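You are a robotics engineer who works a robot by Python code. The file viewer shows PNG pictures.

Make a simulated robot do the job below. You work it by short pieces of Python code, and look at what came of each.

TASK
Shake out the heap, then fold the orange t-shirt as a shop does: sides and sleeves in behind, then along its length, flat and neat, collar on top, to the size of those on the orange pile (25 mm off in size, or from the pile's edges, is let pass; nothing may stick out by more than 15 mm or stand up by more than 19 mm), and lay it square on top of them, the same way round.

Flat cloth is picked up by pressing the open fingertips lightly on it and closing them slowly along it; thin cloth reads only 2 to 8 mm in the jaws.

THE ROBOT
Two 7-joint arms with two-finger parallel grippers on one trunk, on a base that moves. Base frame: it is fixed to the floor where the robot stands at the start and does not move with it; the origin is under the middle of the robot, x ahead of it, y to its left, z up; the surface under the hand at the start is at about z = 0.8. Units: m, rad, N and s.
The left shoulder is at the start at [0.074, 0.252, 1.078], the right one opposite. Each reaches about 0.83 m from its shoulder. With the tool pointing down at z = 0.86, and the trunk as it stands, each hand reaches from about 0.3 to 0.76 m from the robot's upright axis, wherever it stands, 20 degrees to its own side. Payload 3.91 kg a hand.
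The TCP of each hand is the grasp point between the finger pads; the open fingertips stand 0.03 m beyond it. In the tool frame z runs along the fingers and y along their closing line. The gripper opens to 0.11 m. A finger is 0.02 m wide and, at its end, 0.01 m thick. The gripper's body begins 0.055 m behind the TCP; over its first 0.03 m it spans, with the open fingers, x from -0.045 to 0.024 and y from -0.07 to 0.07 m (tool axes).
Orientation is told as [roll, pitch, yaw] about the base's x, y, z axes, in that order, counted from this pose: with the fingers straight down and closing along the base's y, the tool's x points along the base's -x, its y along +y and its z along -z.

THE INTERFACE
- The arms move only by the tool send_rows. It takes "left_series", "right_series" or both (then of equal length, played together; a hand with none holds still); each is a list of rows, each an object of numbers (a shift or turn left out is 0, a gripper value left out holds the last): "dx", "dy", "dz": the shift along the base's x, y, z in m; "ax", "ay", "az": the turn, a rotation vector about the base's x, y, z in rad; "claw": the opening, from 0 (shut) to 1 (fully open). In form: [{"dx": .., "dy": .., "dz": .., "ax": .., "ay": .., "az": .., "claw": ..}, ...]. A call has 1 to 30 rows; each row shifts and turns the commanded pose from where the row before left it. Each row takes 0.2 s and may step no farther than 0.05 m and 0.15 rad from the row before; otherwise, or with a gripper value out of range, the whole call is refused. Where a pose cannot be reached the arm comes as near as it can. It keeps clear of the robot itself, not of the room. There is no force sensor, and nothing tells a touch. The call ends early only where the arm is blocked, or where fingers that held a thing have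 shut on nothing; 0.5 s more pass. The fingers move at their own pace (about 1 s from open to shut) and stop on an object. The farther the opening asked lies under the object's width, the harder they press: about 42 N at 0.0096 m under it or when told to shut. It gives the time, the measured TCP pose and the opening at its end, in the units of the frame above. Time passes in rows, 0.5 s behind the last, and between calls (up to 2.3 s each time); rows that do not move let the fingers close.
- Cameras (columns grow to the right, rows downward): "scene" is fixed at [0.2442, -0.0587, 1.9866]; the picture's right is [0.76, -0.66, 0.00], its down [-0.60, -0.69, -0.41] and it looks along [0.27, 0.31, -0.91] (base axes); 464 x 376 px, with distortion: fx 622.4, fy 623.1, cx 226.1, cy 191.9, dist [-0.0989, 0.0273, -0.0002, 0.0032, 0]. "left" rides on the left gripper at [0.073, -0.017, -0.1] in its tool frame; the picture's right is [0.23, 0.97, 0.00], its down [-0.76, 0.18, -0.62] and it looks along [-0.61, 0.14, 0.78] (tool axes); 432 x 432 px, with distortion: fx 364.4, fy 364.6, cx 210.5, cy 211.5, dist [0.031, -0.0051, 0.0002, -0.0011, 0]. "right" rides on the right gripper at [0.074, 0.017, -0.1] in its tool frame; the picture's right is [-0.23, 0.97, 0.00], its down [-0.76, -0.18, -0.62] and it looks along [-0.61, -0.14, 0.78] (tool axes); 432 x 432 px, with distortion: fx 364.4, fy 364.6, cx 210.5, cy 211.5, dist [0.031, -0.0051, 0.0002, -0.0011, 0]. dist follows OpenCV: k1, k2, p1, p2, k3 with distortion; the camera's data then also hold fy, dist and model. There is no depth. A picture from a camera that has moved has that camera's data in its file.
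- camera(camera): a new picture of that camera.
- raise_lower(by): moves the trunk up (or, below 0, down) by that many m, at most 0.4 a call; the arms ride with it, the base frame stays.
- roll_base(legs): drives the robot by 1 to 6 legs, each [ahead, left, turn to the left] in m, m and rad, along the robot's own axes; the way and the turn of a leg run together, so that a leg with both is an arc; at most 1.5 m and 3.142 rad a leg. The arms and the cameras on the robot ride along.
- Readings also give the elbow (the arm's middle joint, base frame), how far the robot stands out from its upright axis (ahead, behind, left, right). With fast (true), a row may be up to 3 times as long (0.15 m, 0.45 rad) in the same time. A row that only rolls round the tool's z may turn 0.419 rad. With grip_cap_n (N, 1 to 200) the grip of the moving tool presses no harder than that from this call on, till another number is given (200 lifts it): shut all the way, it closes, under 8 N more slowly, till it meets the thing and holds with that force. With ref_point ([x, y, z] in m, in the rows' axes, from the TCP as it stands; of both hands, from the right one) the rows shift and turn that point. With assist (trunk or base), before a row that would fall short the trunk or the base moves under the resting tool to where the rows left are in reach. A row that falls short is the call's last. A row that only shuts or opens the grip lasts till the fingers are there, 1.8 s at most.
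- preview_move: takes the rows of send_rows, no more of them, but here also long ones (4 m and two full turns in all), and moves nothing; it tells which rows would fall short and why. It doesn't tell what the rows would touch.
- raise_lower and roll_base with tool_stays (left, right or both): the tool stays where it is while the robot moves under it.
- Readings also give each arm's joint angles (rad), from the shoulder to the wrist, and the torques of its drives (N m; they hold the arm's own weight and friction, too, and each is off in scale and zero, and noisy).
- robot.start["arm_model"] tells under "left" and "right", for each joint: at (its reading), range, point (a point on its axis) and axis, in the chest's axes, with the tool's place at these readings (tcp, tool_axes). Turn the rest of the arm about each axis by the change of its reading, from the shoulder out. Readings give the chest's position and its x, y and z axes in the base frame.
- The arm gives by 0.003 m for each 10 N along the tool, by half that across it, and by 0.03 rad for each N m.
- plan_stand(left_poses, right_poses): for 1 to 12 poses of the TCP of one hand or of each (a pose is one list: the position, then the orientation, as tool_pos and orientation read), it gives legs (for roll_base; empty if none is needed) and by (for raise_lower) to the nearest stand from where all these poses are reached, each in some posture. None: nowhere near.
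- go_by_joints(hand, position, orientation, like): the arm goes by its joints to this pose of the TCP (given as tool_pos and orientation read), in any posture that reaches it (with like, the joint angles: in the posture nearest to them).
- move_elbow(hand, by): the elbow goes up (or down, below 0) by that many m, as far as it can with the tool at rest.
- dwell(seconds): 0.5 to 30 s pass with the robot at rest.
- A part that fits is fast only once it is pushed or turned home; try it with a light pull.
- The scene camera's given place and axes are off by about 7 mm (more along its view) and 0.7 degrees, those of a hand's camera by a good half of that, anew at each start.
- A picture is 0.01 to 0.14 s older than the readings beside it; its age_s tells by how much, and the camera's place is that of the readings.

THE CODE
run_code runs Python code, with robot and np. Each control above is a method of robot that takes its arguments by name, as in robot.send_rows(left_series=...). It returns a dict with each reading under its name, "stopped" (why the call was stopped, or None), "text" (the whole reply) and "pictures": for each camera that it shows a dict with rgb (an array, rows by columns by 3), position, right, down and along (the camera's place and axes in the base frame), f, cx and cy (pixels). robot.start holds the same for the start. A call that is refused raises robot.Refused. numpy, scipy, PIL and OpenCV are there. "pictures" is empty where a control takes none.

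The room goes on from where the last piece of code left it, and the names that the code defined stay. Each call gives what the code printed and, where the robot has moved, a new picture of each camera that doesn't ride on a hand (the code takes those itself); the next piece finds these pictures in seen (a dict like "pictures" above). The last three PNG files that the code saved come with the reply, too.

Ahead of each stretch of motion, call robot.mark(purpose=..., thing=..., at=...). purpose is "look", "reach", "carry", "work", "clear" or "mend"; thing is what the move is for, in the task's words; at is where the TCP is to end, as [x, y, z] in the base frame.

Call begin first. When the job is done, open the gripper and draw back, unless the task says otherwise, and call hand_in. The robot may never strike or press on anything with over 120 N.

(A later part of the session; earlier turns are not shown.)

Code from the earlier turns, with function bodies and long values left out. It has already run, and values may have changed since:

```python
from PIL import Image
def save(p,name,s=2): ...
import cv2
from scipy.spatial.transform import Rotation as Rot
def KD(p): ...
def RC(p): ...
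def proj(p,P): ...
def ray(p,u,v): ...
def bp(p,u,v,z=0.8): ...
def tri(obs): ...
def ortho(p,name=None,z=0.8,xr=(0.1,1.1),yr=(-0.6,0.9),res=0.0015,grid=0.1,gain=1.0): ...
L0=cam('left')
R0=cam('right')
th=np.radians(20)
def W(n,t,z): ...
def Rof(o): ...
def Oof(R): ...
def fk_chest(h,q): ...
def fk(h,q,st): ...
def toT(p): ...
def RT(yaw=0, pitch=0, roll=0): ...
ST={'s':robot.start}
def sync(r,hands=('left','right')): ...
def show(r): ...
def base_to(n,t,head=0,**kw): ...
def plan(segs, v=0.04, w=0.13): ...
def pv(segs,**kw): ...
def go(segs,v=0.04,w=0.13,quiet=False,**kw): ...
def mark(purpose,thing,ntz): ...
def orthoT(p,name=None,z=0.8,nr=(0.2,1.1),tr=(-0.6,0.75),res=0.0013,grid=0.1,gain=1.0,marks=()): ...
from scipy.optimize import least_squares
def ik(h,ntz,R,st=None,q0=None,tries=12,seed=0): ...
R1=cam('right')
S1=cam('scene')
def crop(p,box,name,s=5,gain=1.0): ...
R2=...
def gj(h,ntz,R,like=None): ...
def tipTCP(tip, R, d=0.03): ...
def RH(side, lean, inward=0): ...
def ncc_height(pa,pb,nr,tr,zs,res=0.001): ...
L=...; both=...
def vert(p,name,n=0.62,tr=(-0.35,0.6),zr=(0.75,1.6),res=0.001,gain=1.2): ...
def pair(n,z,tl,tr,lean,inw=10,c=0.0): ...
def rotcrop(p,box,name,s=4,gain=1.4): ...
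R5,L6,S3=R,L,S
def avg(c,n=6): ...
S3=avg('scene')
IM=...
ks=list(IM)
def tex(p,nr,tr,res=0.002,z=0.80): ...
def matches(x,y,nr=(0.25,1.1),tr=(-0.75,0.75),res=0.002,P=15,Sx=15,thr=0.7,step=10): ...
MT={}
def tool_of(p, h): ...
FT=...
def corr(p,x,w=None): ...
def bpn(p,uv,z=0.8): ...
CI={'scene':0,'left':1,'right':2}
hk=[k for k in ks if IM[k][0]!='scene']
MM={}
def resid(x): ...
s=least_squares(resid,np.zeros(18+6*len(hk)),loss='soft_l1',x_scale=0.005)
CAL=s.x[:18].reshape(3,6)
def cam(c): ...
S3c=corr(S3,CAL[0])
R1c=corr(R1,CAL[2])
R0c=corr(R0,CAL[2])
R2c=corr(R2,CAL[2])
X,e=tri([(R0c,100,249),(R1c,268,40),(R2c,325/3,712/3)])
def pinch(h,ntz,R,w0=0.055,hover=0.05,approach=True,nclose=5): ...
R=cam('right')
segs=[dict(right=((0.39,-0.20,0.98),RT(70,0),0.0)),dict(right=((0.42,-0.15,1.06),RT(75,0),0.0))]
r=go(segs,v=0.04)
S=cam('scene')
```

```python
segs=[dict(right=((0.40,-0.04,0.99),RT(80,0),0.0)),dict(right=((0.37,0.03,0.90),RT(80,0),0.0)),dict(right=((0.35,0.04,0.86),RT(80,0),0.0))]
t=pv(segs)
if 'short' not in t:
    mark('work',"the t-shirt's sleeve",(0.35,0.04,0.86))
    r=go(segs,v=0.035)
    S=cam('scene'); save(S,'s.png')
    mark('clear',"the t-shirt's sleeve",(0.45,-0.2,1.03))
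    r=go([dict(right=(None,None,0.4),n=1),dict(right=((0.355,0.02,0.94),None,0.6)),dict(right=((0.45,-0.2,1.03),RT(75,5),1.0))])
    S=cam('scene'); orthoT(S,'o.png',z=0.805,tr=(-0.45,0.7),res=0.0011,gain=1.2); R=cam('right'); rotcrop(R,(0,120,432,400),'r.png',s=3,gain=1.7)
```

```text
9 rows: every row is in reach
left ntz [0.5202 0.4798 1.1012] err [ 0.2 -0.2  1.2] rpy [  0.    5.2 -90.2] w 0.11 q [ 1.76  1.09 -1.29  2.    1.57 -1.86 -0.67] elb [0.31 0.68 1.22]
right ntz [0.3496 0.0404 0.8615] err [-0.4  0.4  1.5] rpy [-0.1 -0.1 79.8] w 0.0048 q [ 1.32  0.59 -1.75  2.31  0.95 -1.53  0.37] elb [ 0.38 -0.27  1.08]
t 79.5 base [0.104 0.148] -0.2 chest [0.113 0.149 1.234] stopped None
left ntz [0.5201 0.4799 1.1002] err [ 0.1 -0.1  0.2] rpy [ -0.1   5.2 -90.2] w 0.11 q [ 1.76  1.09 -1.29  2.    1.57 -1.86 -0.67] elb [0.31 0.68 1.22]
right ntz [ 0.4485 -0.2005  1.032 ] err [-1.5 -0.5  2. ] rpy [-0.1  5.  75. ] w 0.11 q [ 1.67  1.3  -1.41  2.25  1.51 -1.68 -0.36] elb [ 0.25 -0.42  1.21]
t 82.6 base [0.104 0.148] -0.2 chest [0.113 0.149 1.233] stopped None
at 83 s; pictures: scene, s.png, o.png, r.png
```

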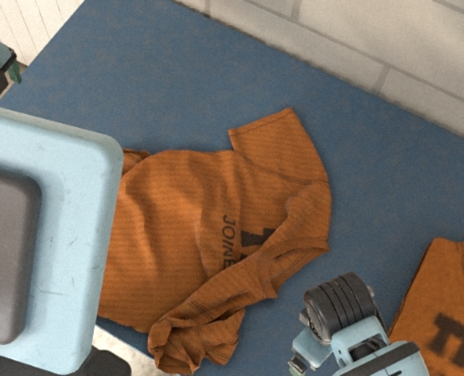

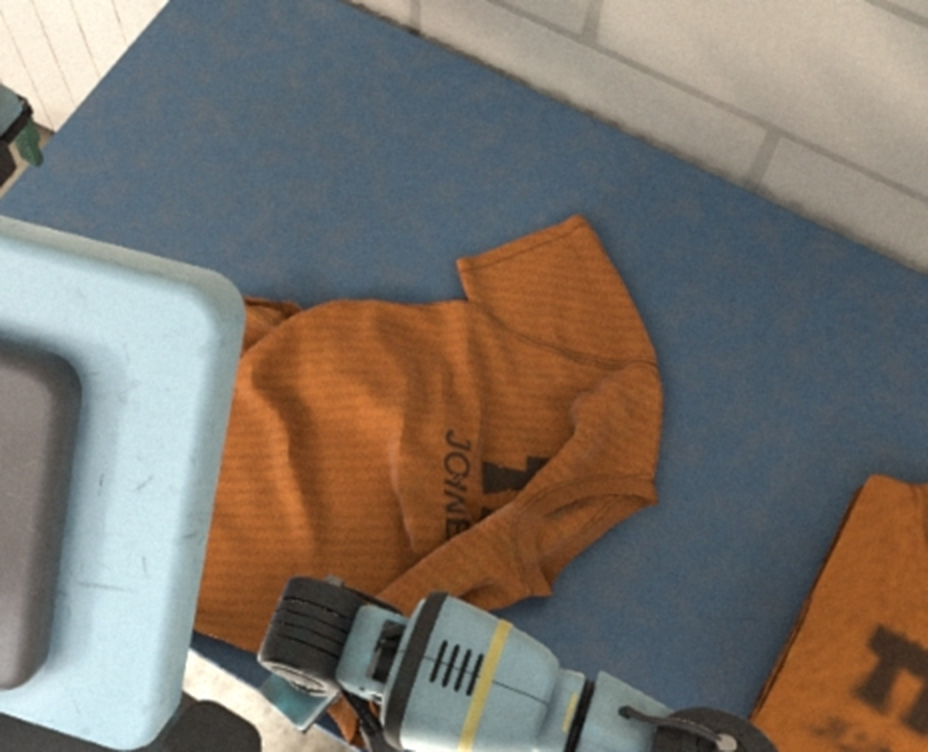

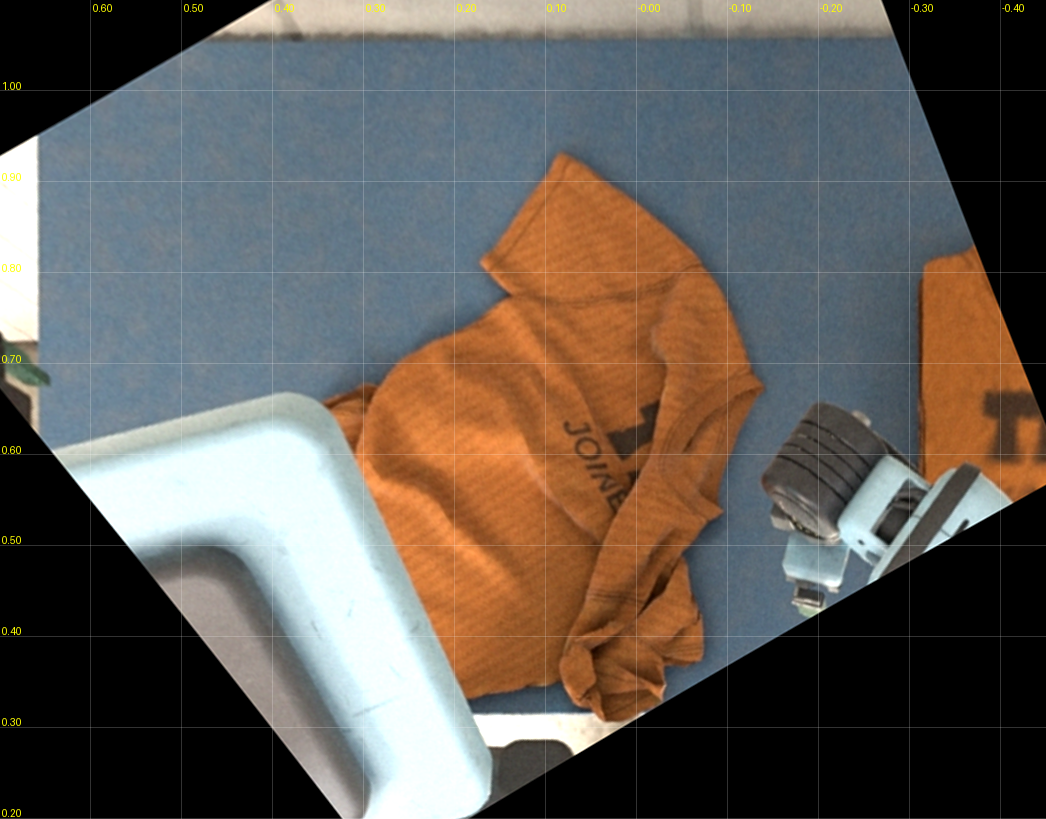

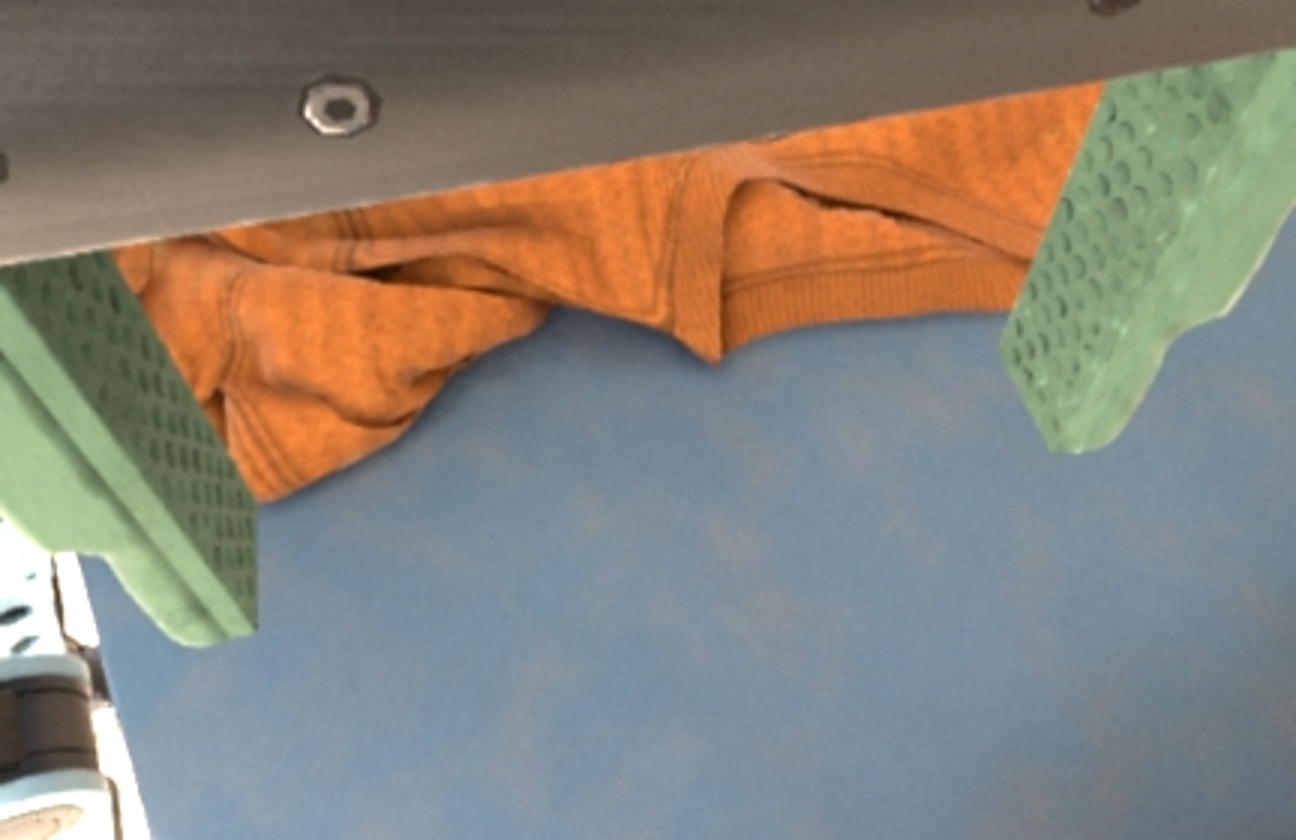

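```python
S4=avg('scene'); R6=avg('right',3)
orthoT(S4,'o.png',z=0.82,nr=(0.28,0.72),tr=(-0.2,0.2),res=0.0005,gain=1.4,grid=0.05)
orthoT(R6,'o2.png',z=0.82,nr=(0.28,0.72),tr=(-0.2,0.2),res=0.0005,gain=1.7,grid=0.05)
rotcrop(R6,(30,160,280,300),'r.png',s=6,gain=1.8)
```

```text
at 83 s; pictures: o.png, o2.png, r.png
```

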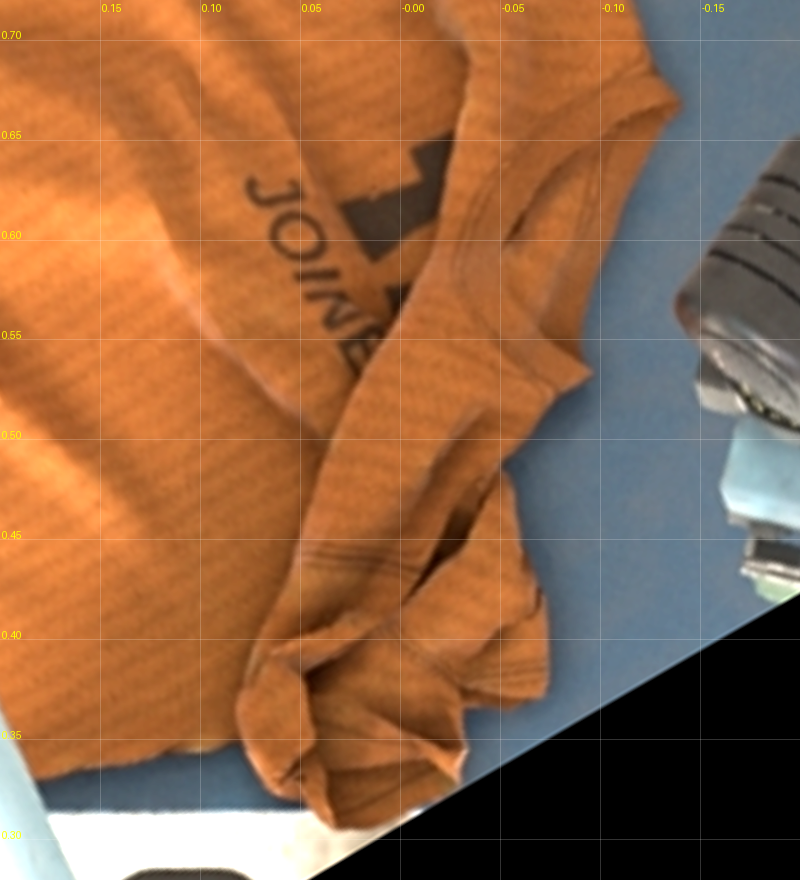

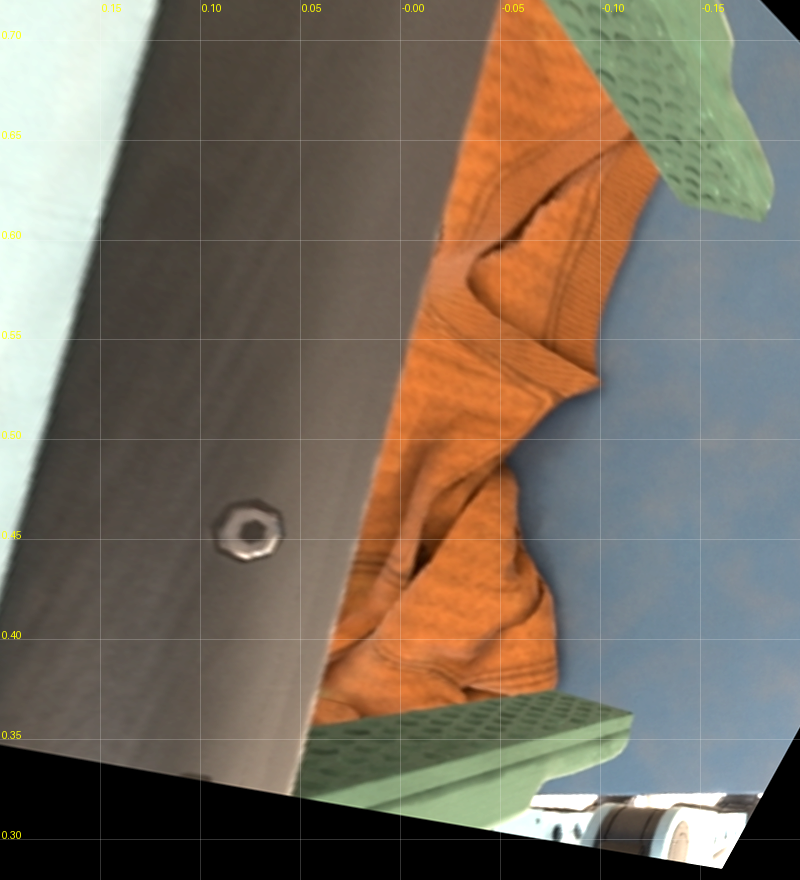

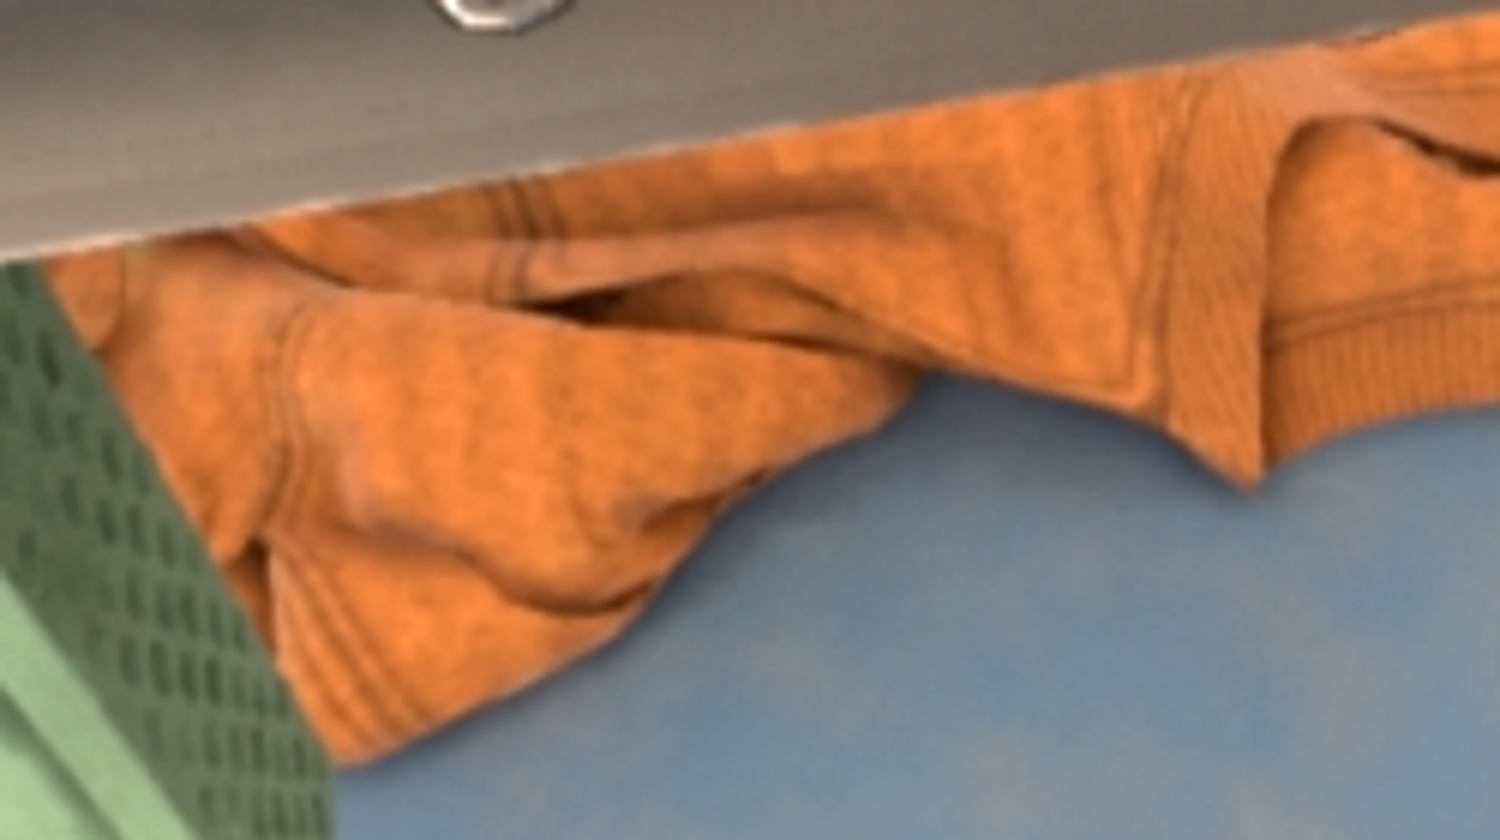

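```python
orthoT(S4,'o.png',z=0.805,nr=(0.6,1.0),tr=(-0.2,0.2),res=0.0005,gain=1.4,grid=0.05)
ST0=ST['s']
def stand(n,t,head):
    s=dict(ST['s']); b=s['robot x, y, heading']; d=Rot.from_euler('z',th+np.radians(head)-b[2]).as_matrix()
    s['chest position']=d@(np.array(s['chest position'])-[b[0],b[1],0])+W(n,t,0); s['chest axes']=np.array(s['chest axes'])@d.T; return s
gl=((0.787,-0.072,0.83),RT(-150,0,-4)); gr=((0.445,-0.018,0.85),RT(-32,0))
print(robot.plan_stand(left_poses=[list(W(*gl[0]))+list(Oof(gl[1]))],right_poses=[list(W(*gr[0]))+list(Oof(gr[1]))])['text'])
for b in [(0.17,0.0,-25),(0.17,0.05,-35),(0.2,0.05,-30)]:
    s=stand(*b); print(b); print(ik('left',*gl,st=s,tries=6)[:2]); print(ik('right',*gr,st=s,tries=6)[:2])
```

```text
legs: [[0.15, -0.3, 0.0]]
by: -0.1
(0.17, 0.0, -25)
[(np.float64(0.68), array([ 1.51,  0.28, -1.65,  0.81, -1.69,  1.31,  1.52]), array([0.61, 0.14, 1.12])), (np.float64(0.63), array([ 1.45,  0.28, -1.48,  0.81,  1.31, -1.37, -1.63]), array([0.61, 0.15, 1.11]))]
[(np.float64(0.33), array([ 1.37, -0.07, -1.77,  1.74,  1.09, -1.5 ,  1.99]), array([ 0.38, -0.32,  1.07])), (np.float64(0.31), array([ 1.47, -0.09, -1.86,  1.74, -1.97,  1.4 , -1.1 ]), array([ 0.39, -0.32,  1.1 ]))]
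(0.17, 0.05, -35)
[(np.float64(0.71), array([ 1.51,  0.45, -1.64,  0.95, -1.69,  1.3 ,  1.67]), array([0.65, 0.17, 1.13])), (np.float64(0.64), array([ 1.44,  0.45, -1.49,  0.95,  1.33, -1.36, -1.49]), array([0.64, 0.17, 1.11]))]
[(np.float64(0.33), array([ 1.38, -0.07, -1.77,  1.71,  1.1 , -1.49,  1.8 ]), array([ 0.32, -0.3 ,  1.08])), (np.float64(0.31), array([ 1.48, -0.09, -1.85,  1.72, -1.96,  1.39, -1.3 ]), array([ 0.33, -0.3 ,  1.11]))]
(0.2, 0.05, -30)
[(np.float64(0.7), array([ 1.51,  0.34, -1.67,  0.97, -1.7 ,  1.31,  1.71]), array([0.66, 0.17, 1.12])), (np.float64(0.63), array([ 1.45,  0.34, -1.52,  0.97,  1.32, -1.37, -1.45]), array([0.65, 0.18, 1.11]))]
[(np.float64(0.43), array([ 1.39,  0.03, -1.8 ,  1.88,  1.08, -1.49,  1.96]), array([ 0.37, -0.31,  1.08])), (np.float64(0.4), array([ 1.49, -0.  , -1.89,  1.88, -2.  ,  1.39, -1.13]), array([ 0.38, -0.31,  1.11]))]
at 83 s; pictures: scene, o.png
```

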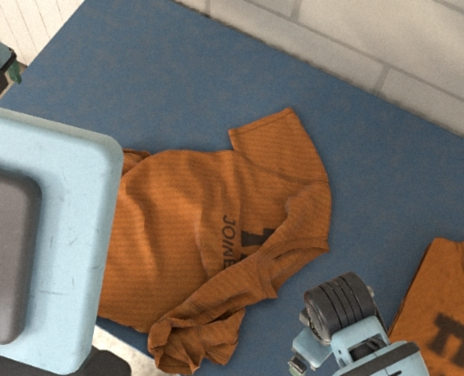

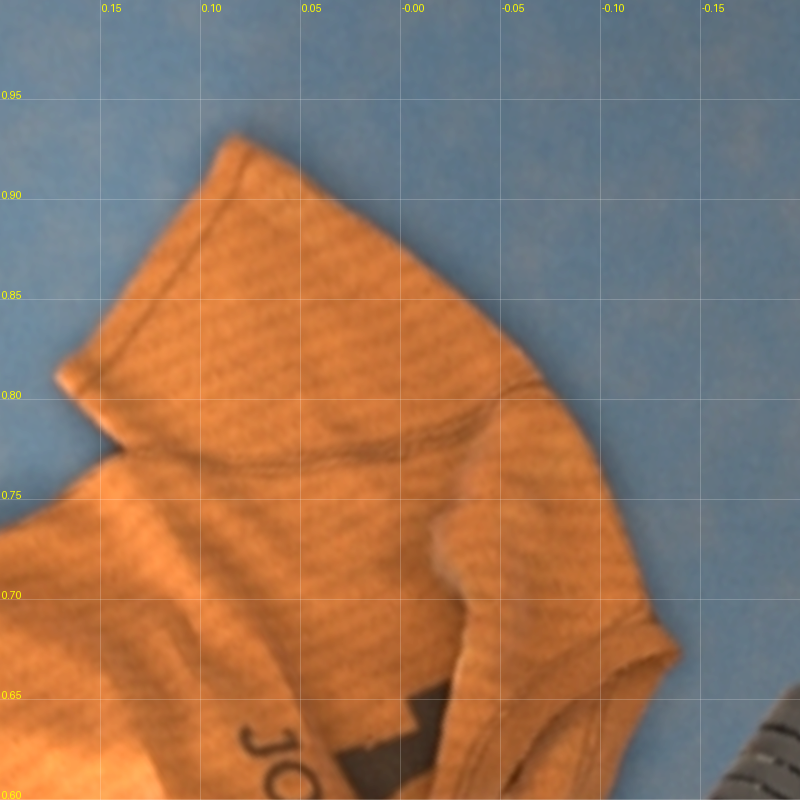

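```python
mark('reach',"the t-shirt's shoulders",(0.787,-0.078,0.90))
r=base_to(0.19,0.04,-30)
segs=[dict(left=((0.787,-0.078,0.905),RT(-145,0,-4),0.46),right=((0.445,-0.018,0.925),RT(-32,0),0.32))]
t=pv(segs)
if 'short' not in t:
    r=go(segs); both()
    orthoT(L,'o.png',z=0.805,nr=(0.65,0.9),tr=(-0.2,0.05),res=0.0003,gain=1.1,grid=0.02,marks=[(0.787,-0.078)])
    orthoT(R,'o2.png',z=0.84,nr=(0.36,0.58),tr=(-0.13,0.09),res=0.0003,gain=1.5,grid=0.02,marks=[(0.445,-0.018)])
```

```text
left ntz [0.7144 0.1265 1.1004] err [0. 0. 0.] rpy [   0.     5.2 -119.5] w 0.11 q [ 1.76  1.09 -1.29  2.    1.57 -1.86 -0.67] elb [0.63 0.4  1.22]
right ntz [ 0.3191 -0.4312  1.0326] err [0. 0. 0.] rpy [-0.3  5.1 45.6] w 0.11 q [ 1.67  1.29 -1.41  2.25  1.5  -1.68 -0.36] elb [ 0.04 -0.52  1.21]
t 84.6 base [0.191 0.042] -29.7 chest [0.197 0.037 1.233] stopped None
12 rows: every row is in reach
left ntz [ 0.7869 -0.0787  0.905 ] err [-0.1 -0.7  0. ] rpy [  -4.2    0.  -145.1] w 0.0508 q [ 1.54  0.39 -1.45  1.07  1.35 -1.52 -1.35] elb [0.65 0.18 1.14]
right ntz [ 0.4449 -0.0199  0.9242] err [-0.1 -1.9 -0.8] rpy [  0.   -0.2 -32.2] w 0.035 q [ 1.36  0.   -1.57  1.94  1.13 -1.74  1.95] elb [ 0.36 -0.31  1.08]
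t 87.5 base [0.192 0.042] -29.7 chest [0.198 0.036 1.233] stopped None
at 87 s; pictures: scene, h.png, o.png, o2.png
```

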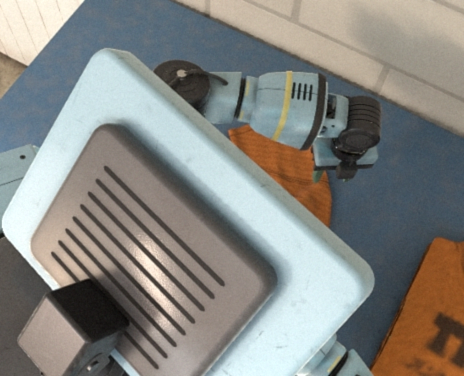

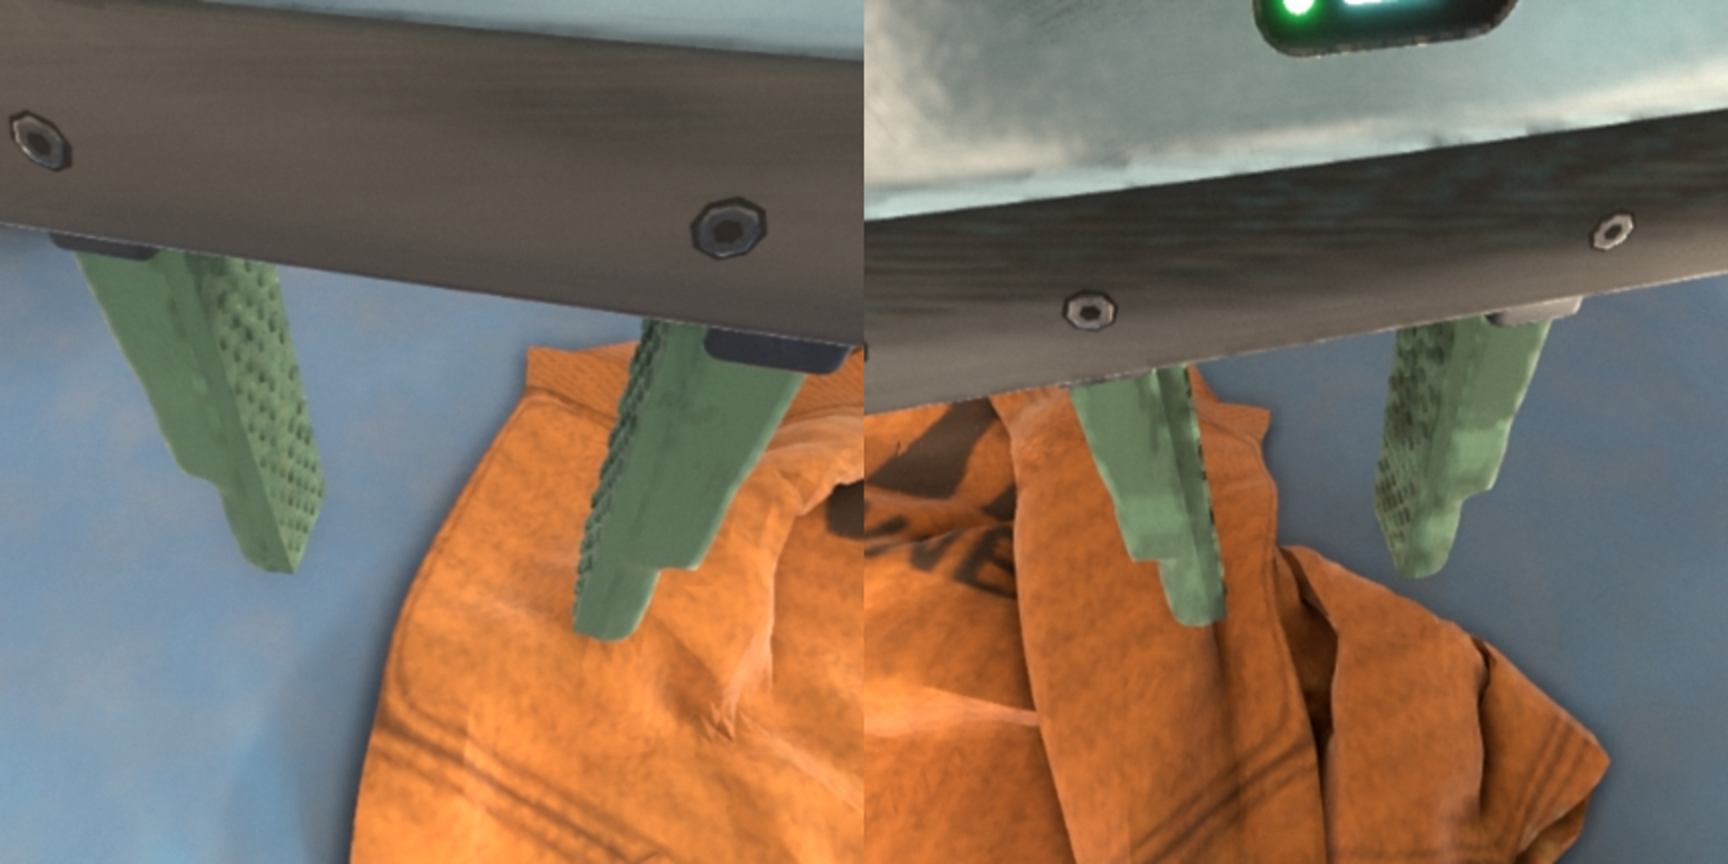

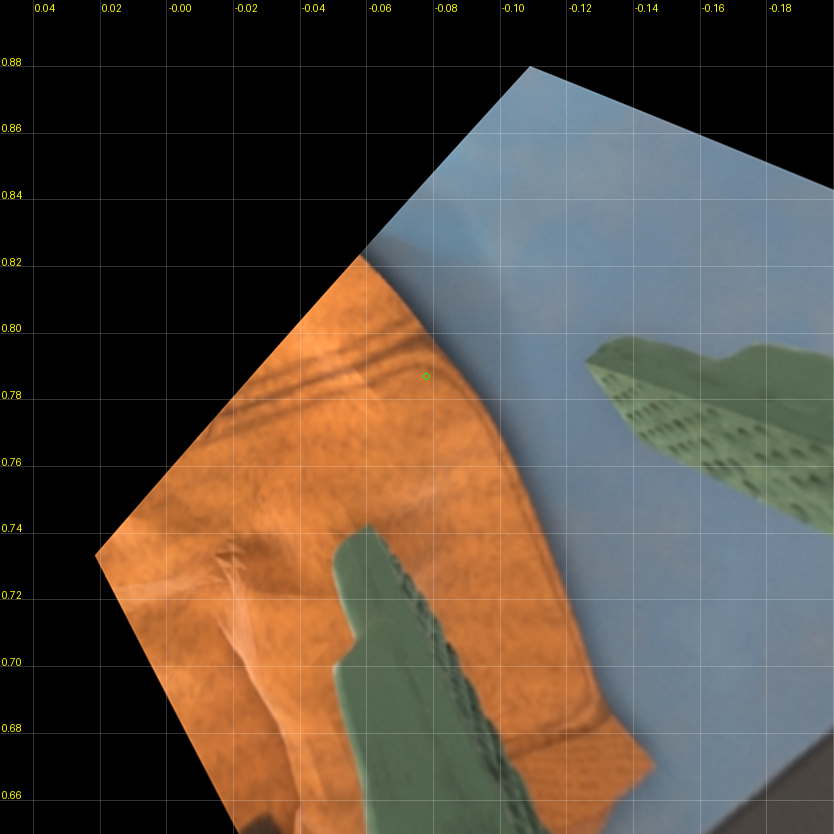

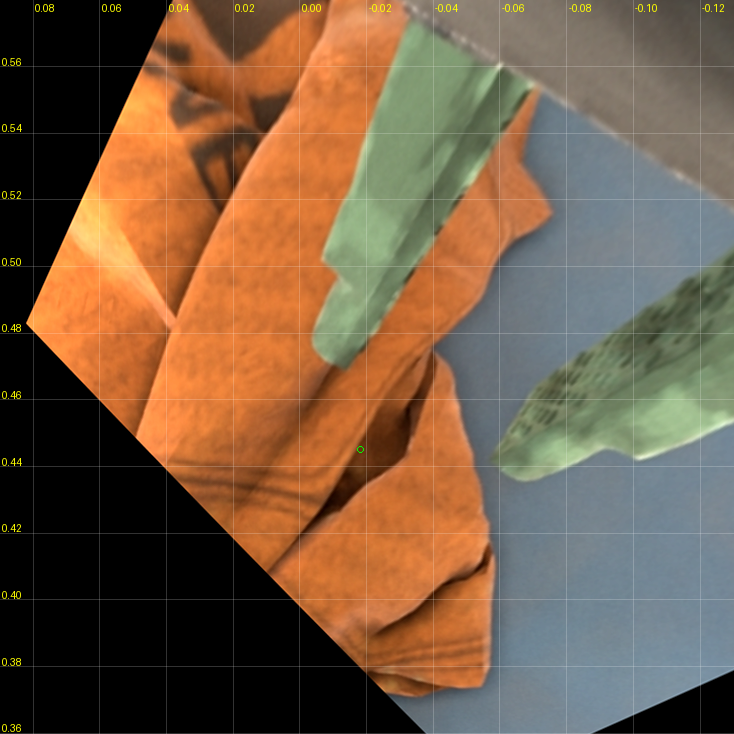

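```python
mark('reach',"the t-shirt's shoulders",(0.779,-0.084,0.829))
r=go([dict(left=((0.779,-0.084,0.85),RT(-146,0,-4),0.46),right=((0.450,-0.010,0.875),RT(-32,0),0.26)),
      dict(left=((0.779,-0.084,0.829),None,0.46),right=((0.450,-0.010,0.847),None,0.26),n=2)])
L7=cam('left'); R7=cam('right')
r=go([dict(left=(None,None,(0.46,0.0)),right=(None,None,(0.26,0.0)),n=5)])
both()
a=np.hstack([L7['rgb'][::-1,::-1],R7['rgb'][::-1,::-1]]); Image.fromarray(a).resize((1296,648),Image.BICUBIC).save('h0.png')
```

```text
left ntz [ 0.7794 -0.0843  0.8334] err [ 0.4 -0.3  4.4] rpy [  -3.7   -0.3 -145.8] w 0.0504 q [ 1.44  0.32 -1.47  0.92  1.3  -1.39 -1.41] elb [0.64 0.16 1.11]
right ntz [ 0.4498 -0.0117  0.8459] err [-0.2 -1.7 -1.1] rpy [  0.   -0.2 -32.1] w 0.0288 q [ 1.27 -0.   -1.7   1.79  0.99 -1.59  1.88] elb [ 0.35 -0.3   1.05]
t 89.3 base [0.192 0.042] -29.7 chest [0.196 0.036 1.233] stopped None
left ntz [ 0.7789 -0.0853  0.8335] err [-0.1 -1.3  4.5] rpy [  -4.1    0.  -146.2] w 0.0033 q [ 1.44  0.31 -1.47  0.92  1.29 -1.4  -1.41] elb [0.64 0.16 1.1 ]
right ntz [ 0.4507 -0.0117  0.847 ] err [ 0.7 -1.7  0. ] rpy [ -0.   -0.4 -32.1] w 0.0073 q [ 1.27 -0.01 -1.7   1.8   0.99 -1.59  1.88] elb [ 0.35 -0.3   1.05]
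t 96.1 base [0.192 0.042] -29.7 chest [0.197 0.036 1.233] stopped None
at 96 s; pictures: scene, h.png, h0.png
```

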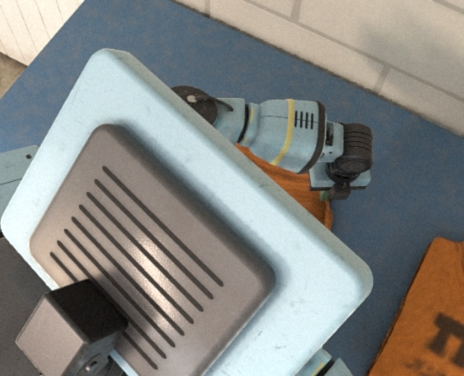

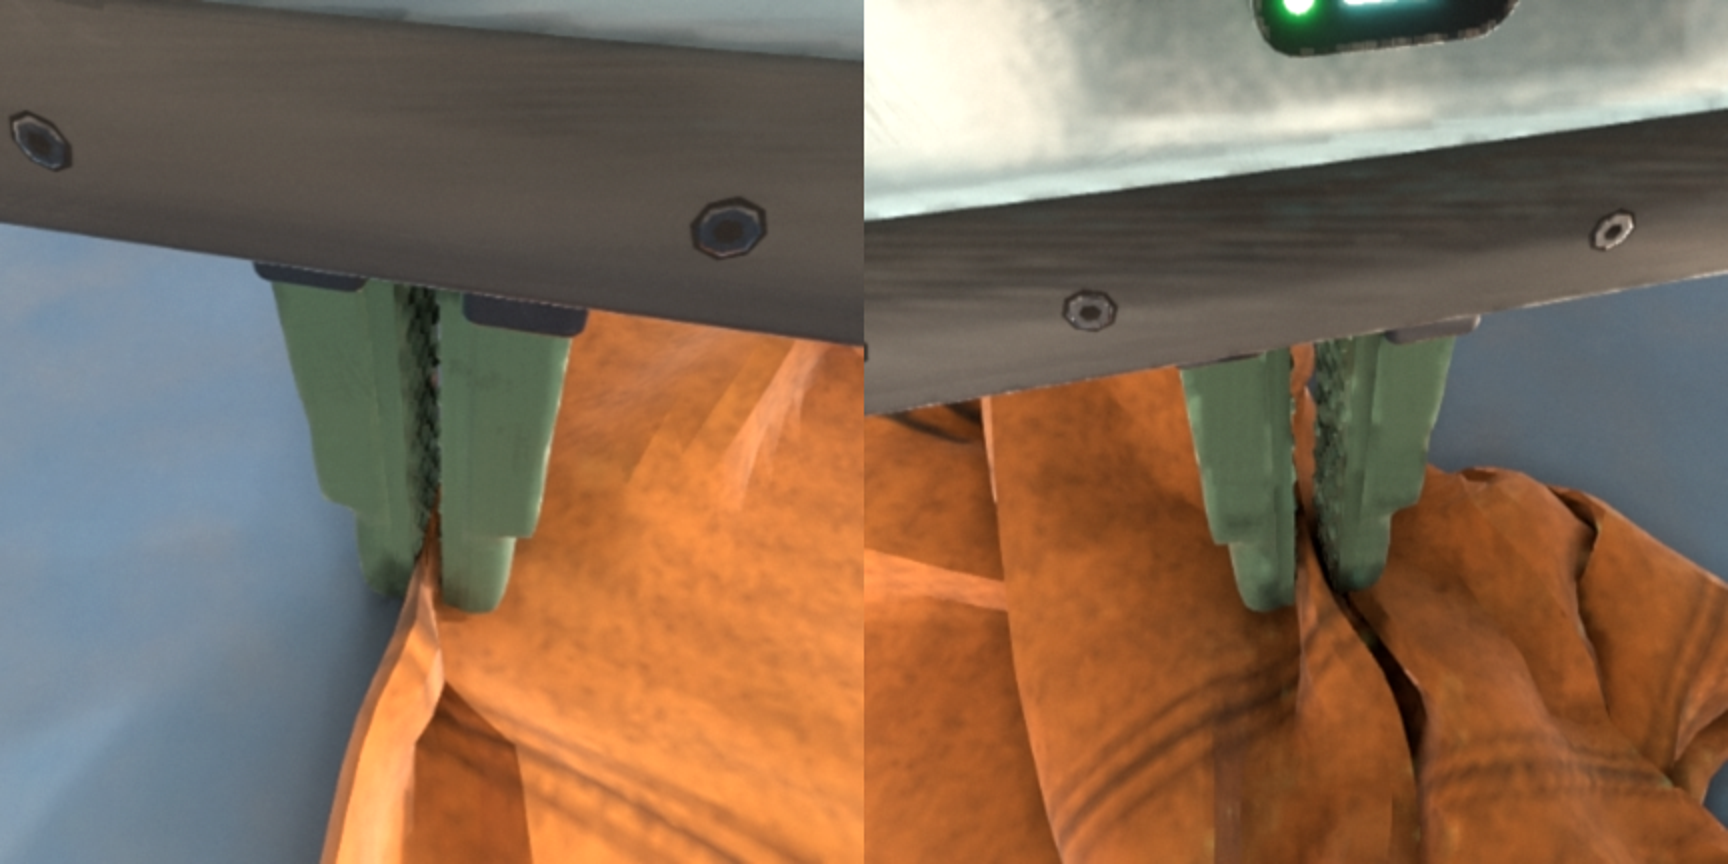

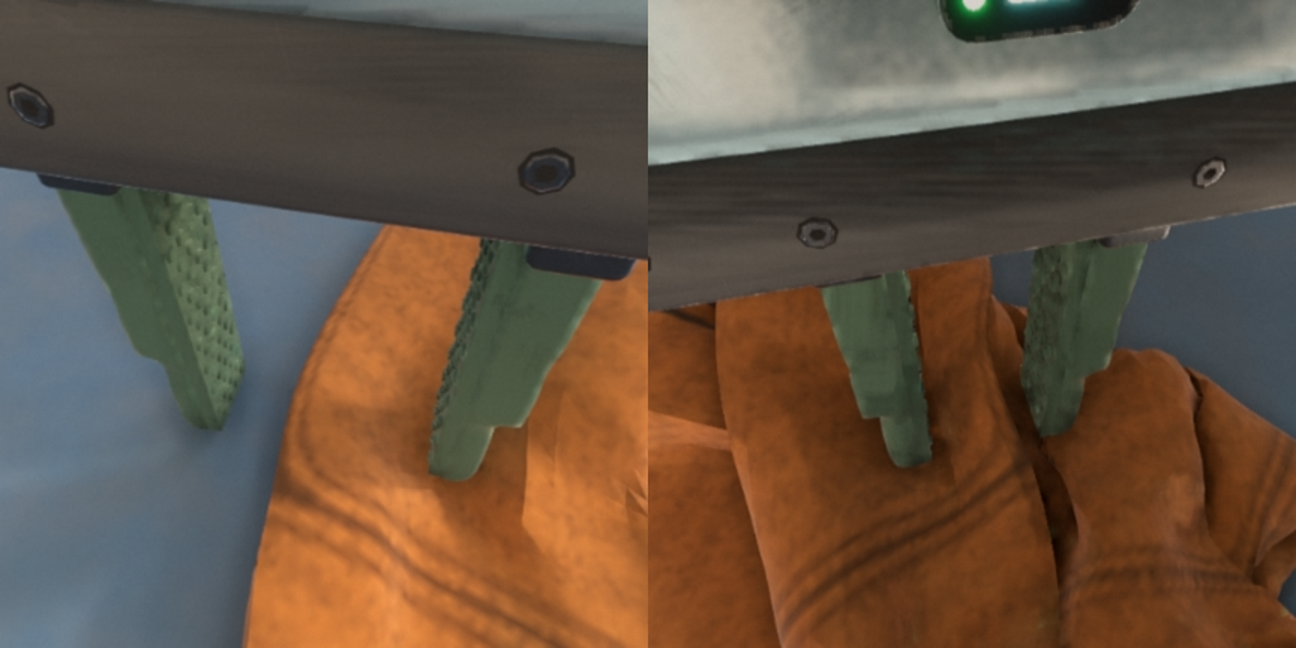

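```python
def RZ(a): return Rot.from_euler('z',a,degrees=True).as_matrix()
def hold(n,t,z,ang,half,lean,inw=12,c=0.0):
    d=np.array([-np.sin(np.radians(ang)),np.cos(np.radians(ang))])*half
    return dict(left=((n+d[0],t+d[1],z),RZ(ang)@RH('left',lean,inw),c),right=((n-d[0],t-d[1],z),RZ(ang)@RH('right',lean,inw),c))
segs=[dict(left=((0.779,-0.08,0.90),RT(-150,0),0.0),right=((0.452,-0.015,0.915),RT(-22,0),0.0)),
      hold(0.63,-0.05,1.12,-65,0.172,10,8),hold(0.64,-0.07,1.32,-40,0.178,30,12),hold(0.64,-0.08,1.50,-30,0.18,52,14)]
t=pv(segs)
if 'short' not in t:
    mark('carry',"the t-shirt",(0.73,0.076,1.5))
    r=go(segs)
    if not r['bad']:
        mark('carry',"the t-shirt",(0.55,0.5,1.5))
        r=base_to(0.10,0.22,0)
        S=cam('scene'); vert(S,'v.png',n=0.57,tr=(-0.2,0.75)); both(g=1.0)
```

```text
20 rows: right hand would fall short: row 16, 17, 18, 19, 20 (row 16: the arm would meet the robot's body; short by 0.021 m and 0.052 rad; another posture of the arm reaches the last pose; with assist the robot looks for a place from which the rows are in reach)
at 96 s; pictures: scene
```

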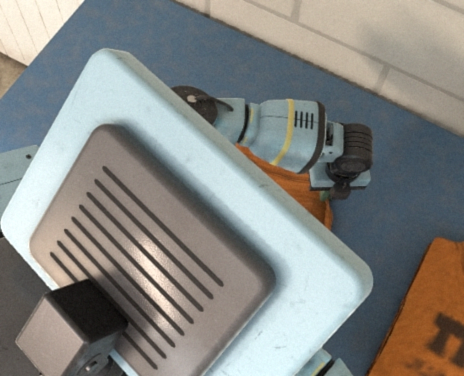

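```python
segs=[dict(left=((0.779,-0.08,0.90),RT(-150,0),0.0),right=((0.452,-0.015,0.915),RT(-22,0),0.0)),
      hold(0.63,-0.08,1.12,-62,0.172,12,8),hold(0.64,-0.14,1.32,-35,0.178,38,12),hold(0.65,-0.16,1.50,-30,0.18,58,14)]
t=pv(segs)
if 'short' not in t:
    mark('carry',"the t-shirt",(0.74,0.0,1.5))
    r=go(segs)
    if not r['bad']:
        mark('carry',"the t-shirt",(0.6,0.45,1.5))
        r=base_to(0.10,0.22,0)
        S=cam('scene'); vert(S,'v.png',n=0.62,tr=(-0.2,0.75)); both(g=1.0)
```

```text
22 rows: every row is in reach
left ntz [ 0.7401 -0.0043  1.5   ] err [ 0.1 -0.2  0. ] rpy [  58.8   -7.2 -131.8] w 0.0031 q [ 2.29  0.73 -0.97  1.61  1.35 -1.61 -0.84] elb [0.64 0.31 1.36]
right ntz [ 0.5596 -0.317   1.4985] err [-0.4 -1.1 -1.5] rpy [-58.8  -7.2  71.8] w 0.0044 q [ 2.38  0.54 -1.11  1.6   1.31 -1.58 -0.62] elb [ 0.23 -0.44  1.4 ]
t 101.7 base [0.192 0.042] -29.7 chest [0.197 0.036 1.233] stopped None
left ntz [0.5973 0.4487 1.5   ] err [0. 0. 0.] rpy [  58.9   -7.3 -102.5] w 0.0031 q [ 2.29  0.73 -0.97  1.61  1.36 -1.61 -0.84] elb [0.36 0.67 1.36]
right ntz [0.5938 0.0874 1.4998] err [0. 0. 0.] rpy [-58.9  -7.2 101. ] w 0.0042 q [ 2.38  0.54 -1.11  1.6   1.31 -1.58 -0.62] elb [ 0.37 -0.18  1.4 ]
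t 104.1 base [0.097 0.214] -0.3 chest [0.105 0.218 1.233] stopped None
at 105 s; pictures: scene, v.png, h.png
```

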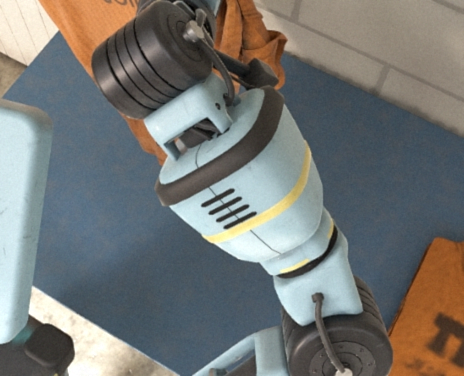

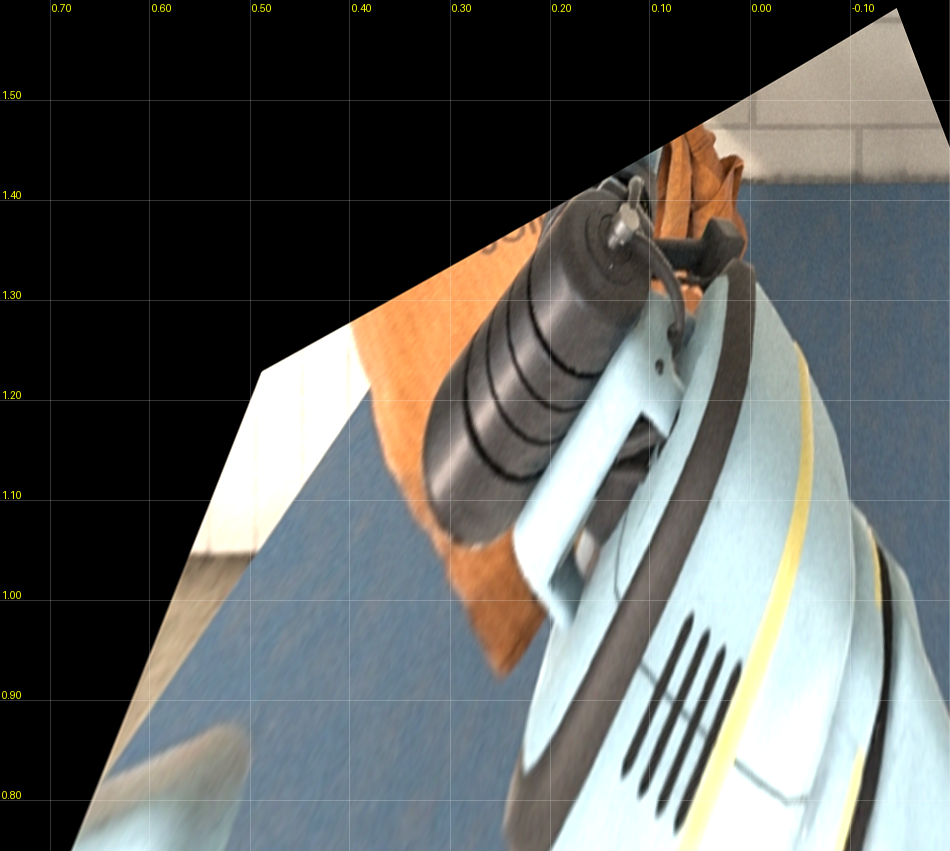

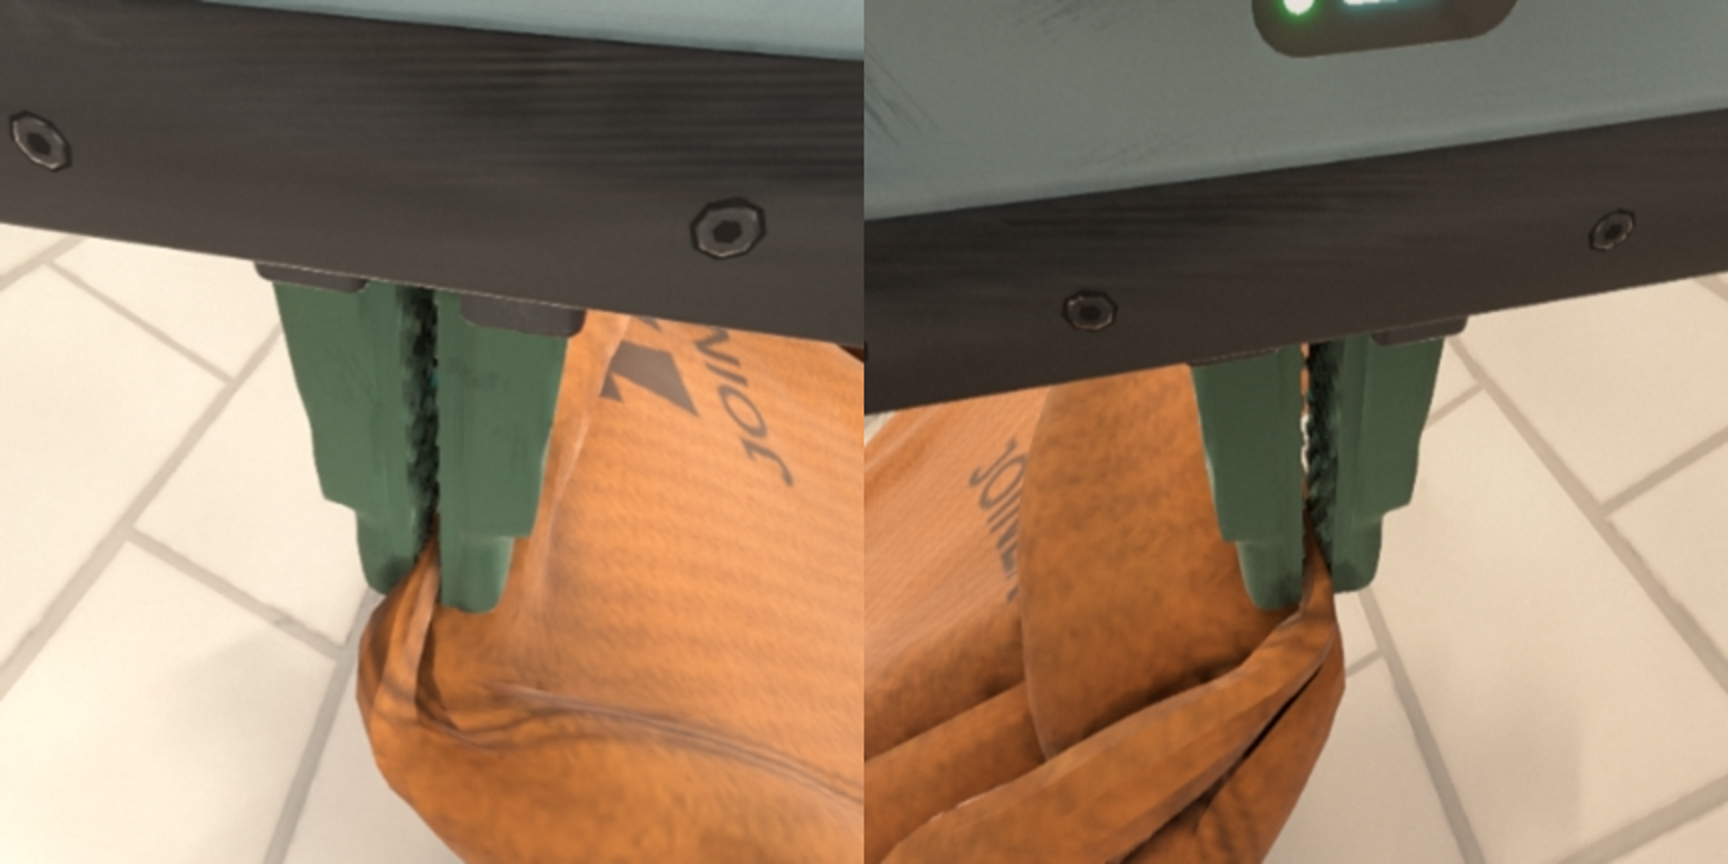

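```python
tl,tr_=0.435,0.055
segs=[dict(pair(0.58,1.50,tl,tr_,55,14),n=2)]
for i in range(2):
    segs+=[dict(pair(0.66,1.58,tl,tr_,70,14),v=0.15,w=0.44),dict(n=1),dict(pair(0.56,1.47,tl,tr_,52,14),v=0.15,w=0.44),dict(n=1)]
segs+=[dict(pair(0.70,1.50,tl,tr_,78,25),v=0.04),dict(n=2)]
t=pv(segs)
if 'short' not in t:
    mark('work',"the t-shirt (shake it out)",(0.70,tl,1.5))
    r=go(segs,fast=True)
    both(g=1.0); S=cam('scene'); vert(S,'v.png',n=0.72,tr=(-0.2,0.75))
```

```text
16 rows: every row is in reach
left ntz [0.7021 0.4325 1.501 ] err [ 2.1 -2.5  1. ] rpy [  79.    -5.  -114.3] w 0.0031 q [ 2.07  0.69 -0.92  1.48  1.2  -1.09 -1.1 ] elb [0.39 0.66 1.31]
right ntz [0.702  0.0543 1.5002] err [ 2.  -0.7  0.2] rpy [-78.9  -5.2 114.3] w 0.0042 q [ 2.15  0.62 -1.06  1.48  1.16 -1.05 -0.97] elb [ 0.39 -0.21  1.33]
t 111.9 base [0.097 0.214] -0.2 chest [0.105 0.217 1.234] stopped None
at 113 s; pictures: scene, h.png, v.png
```

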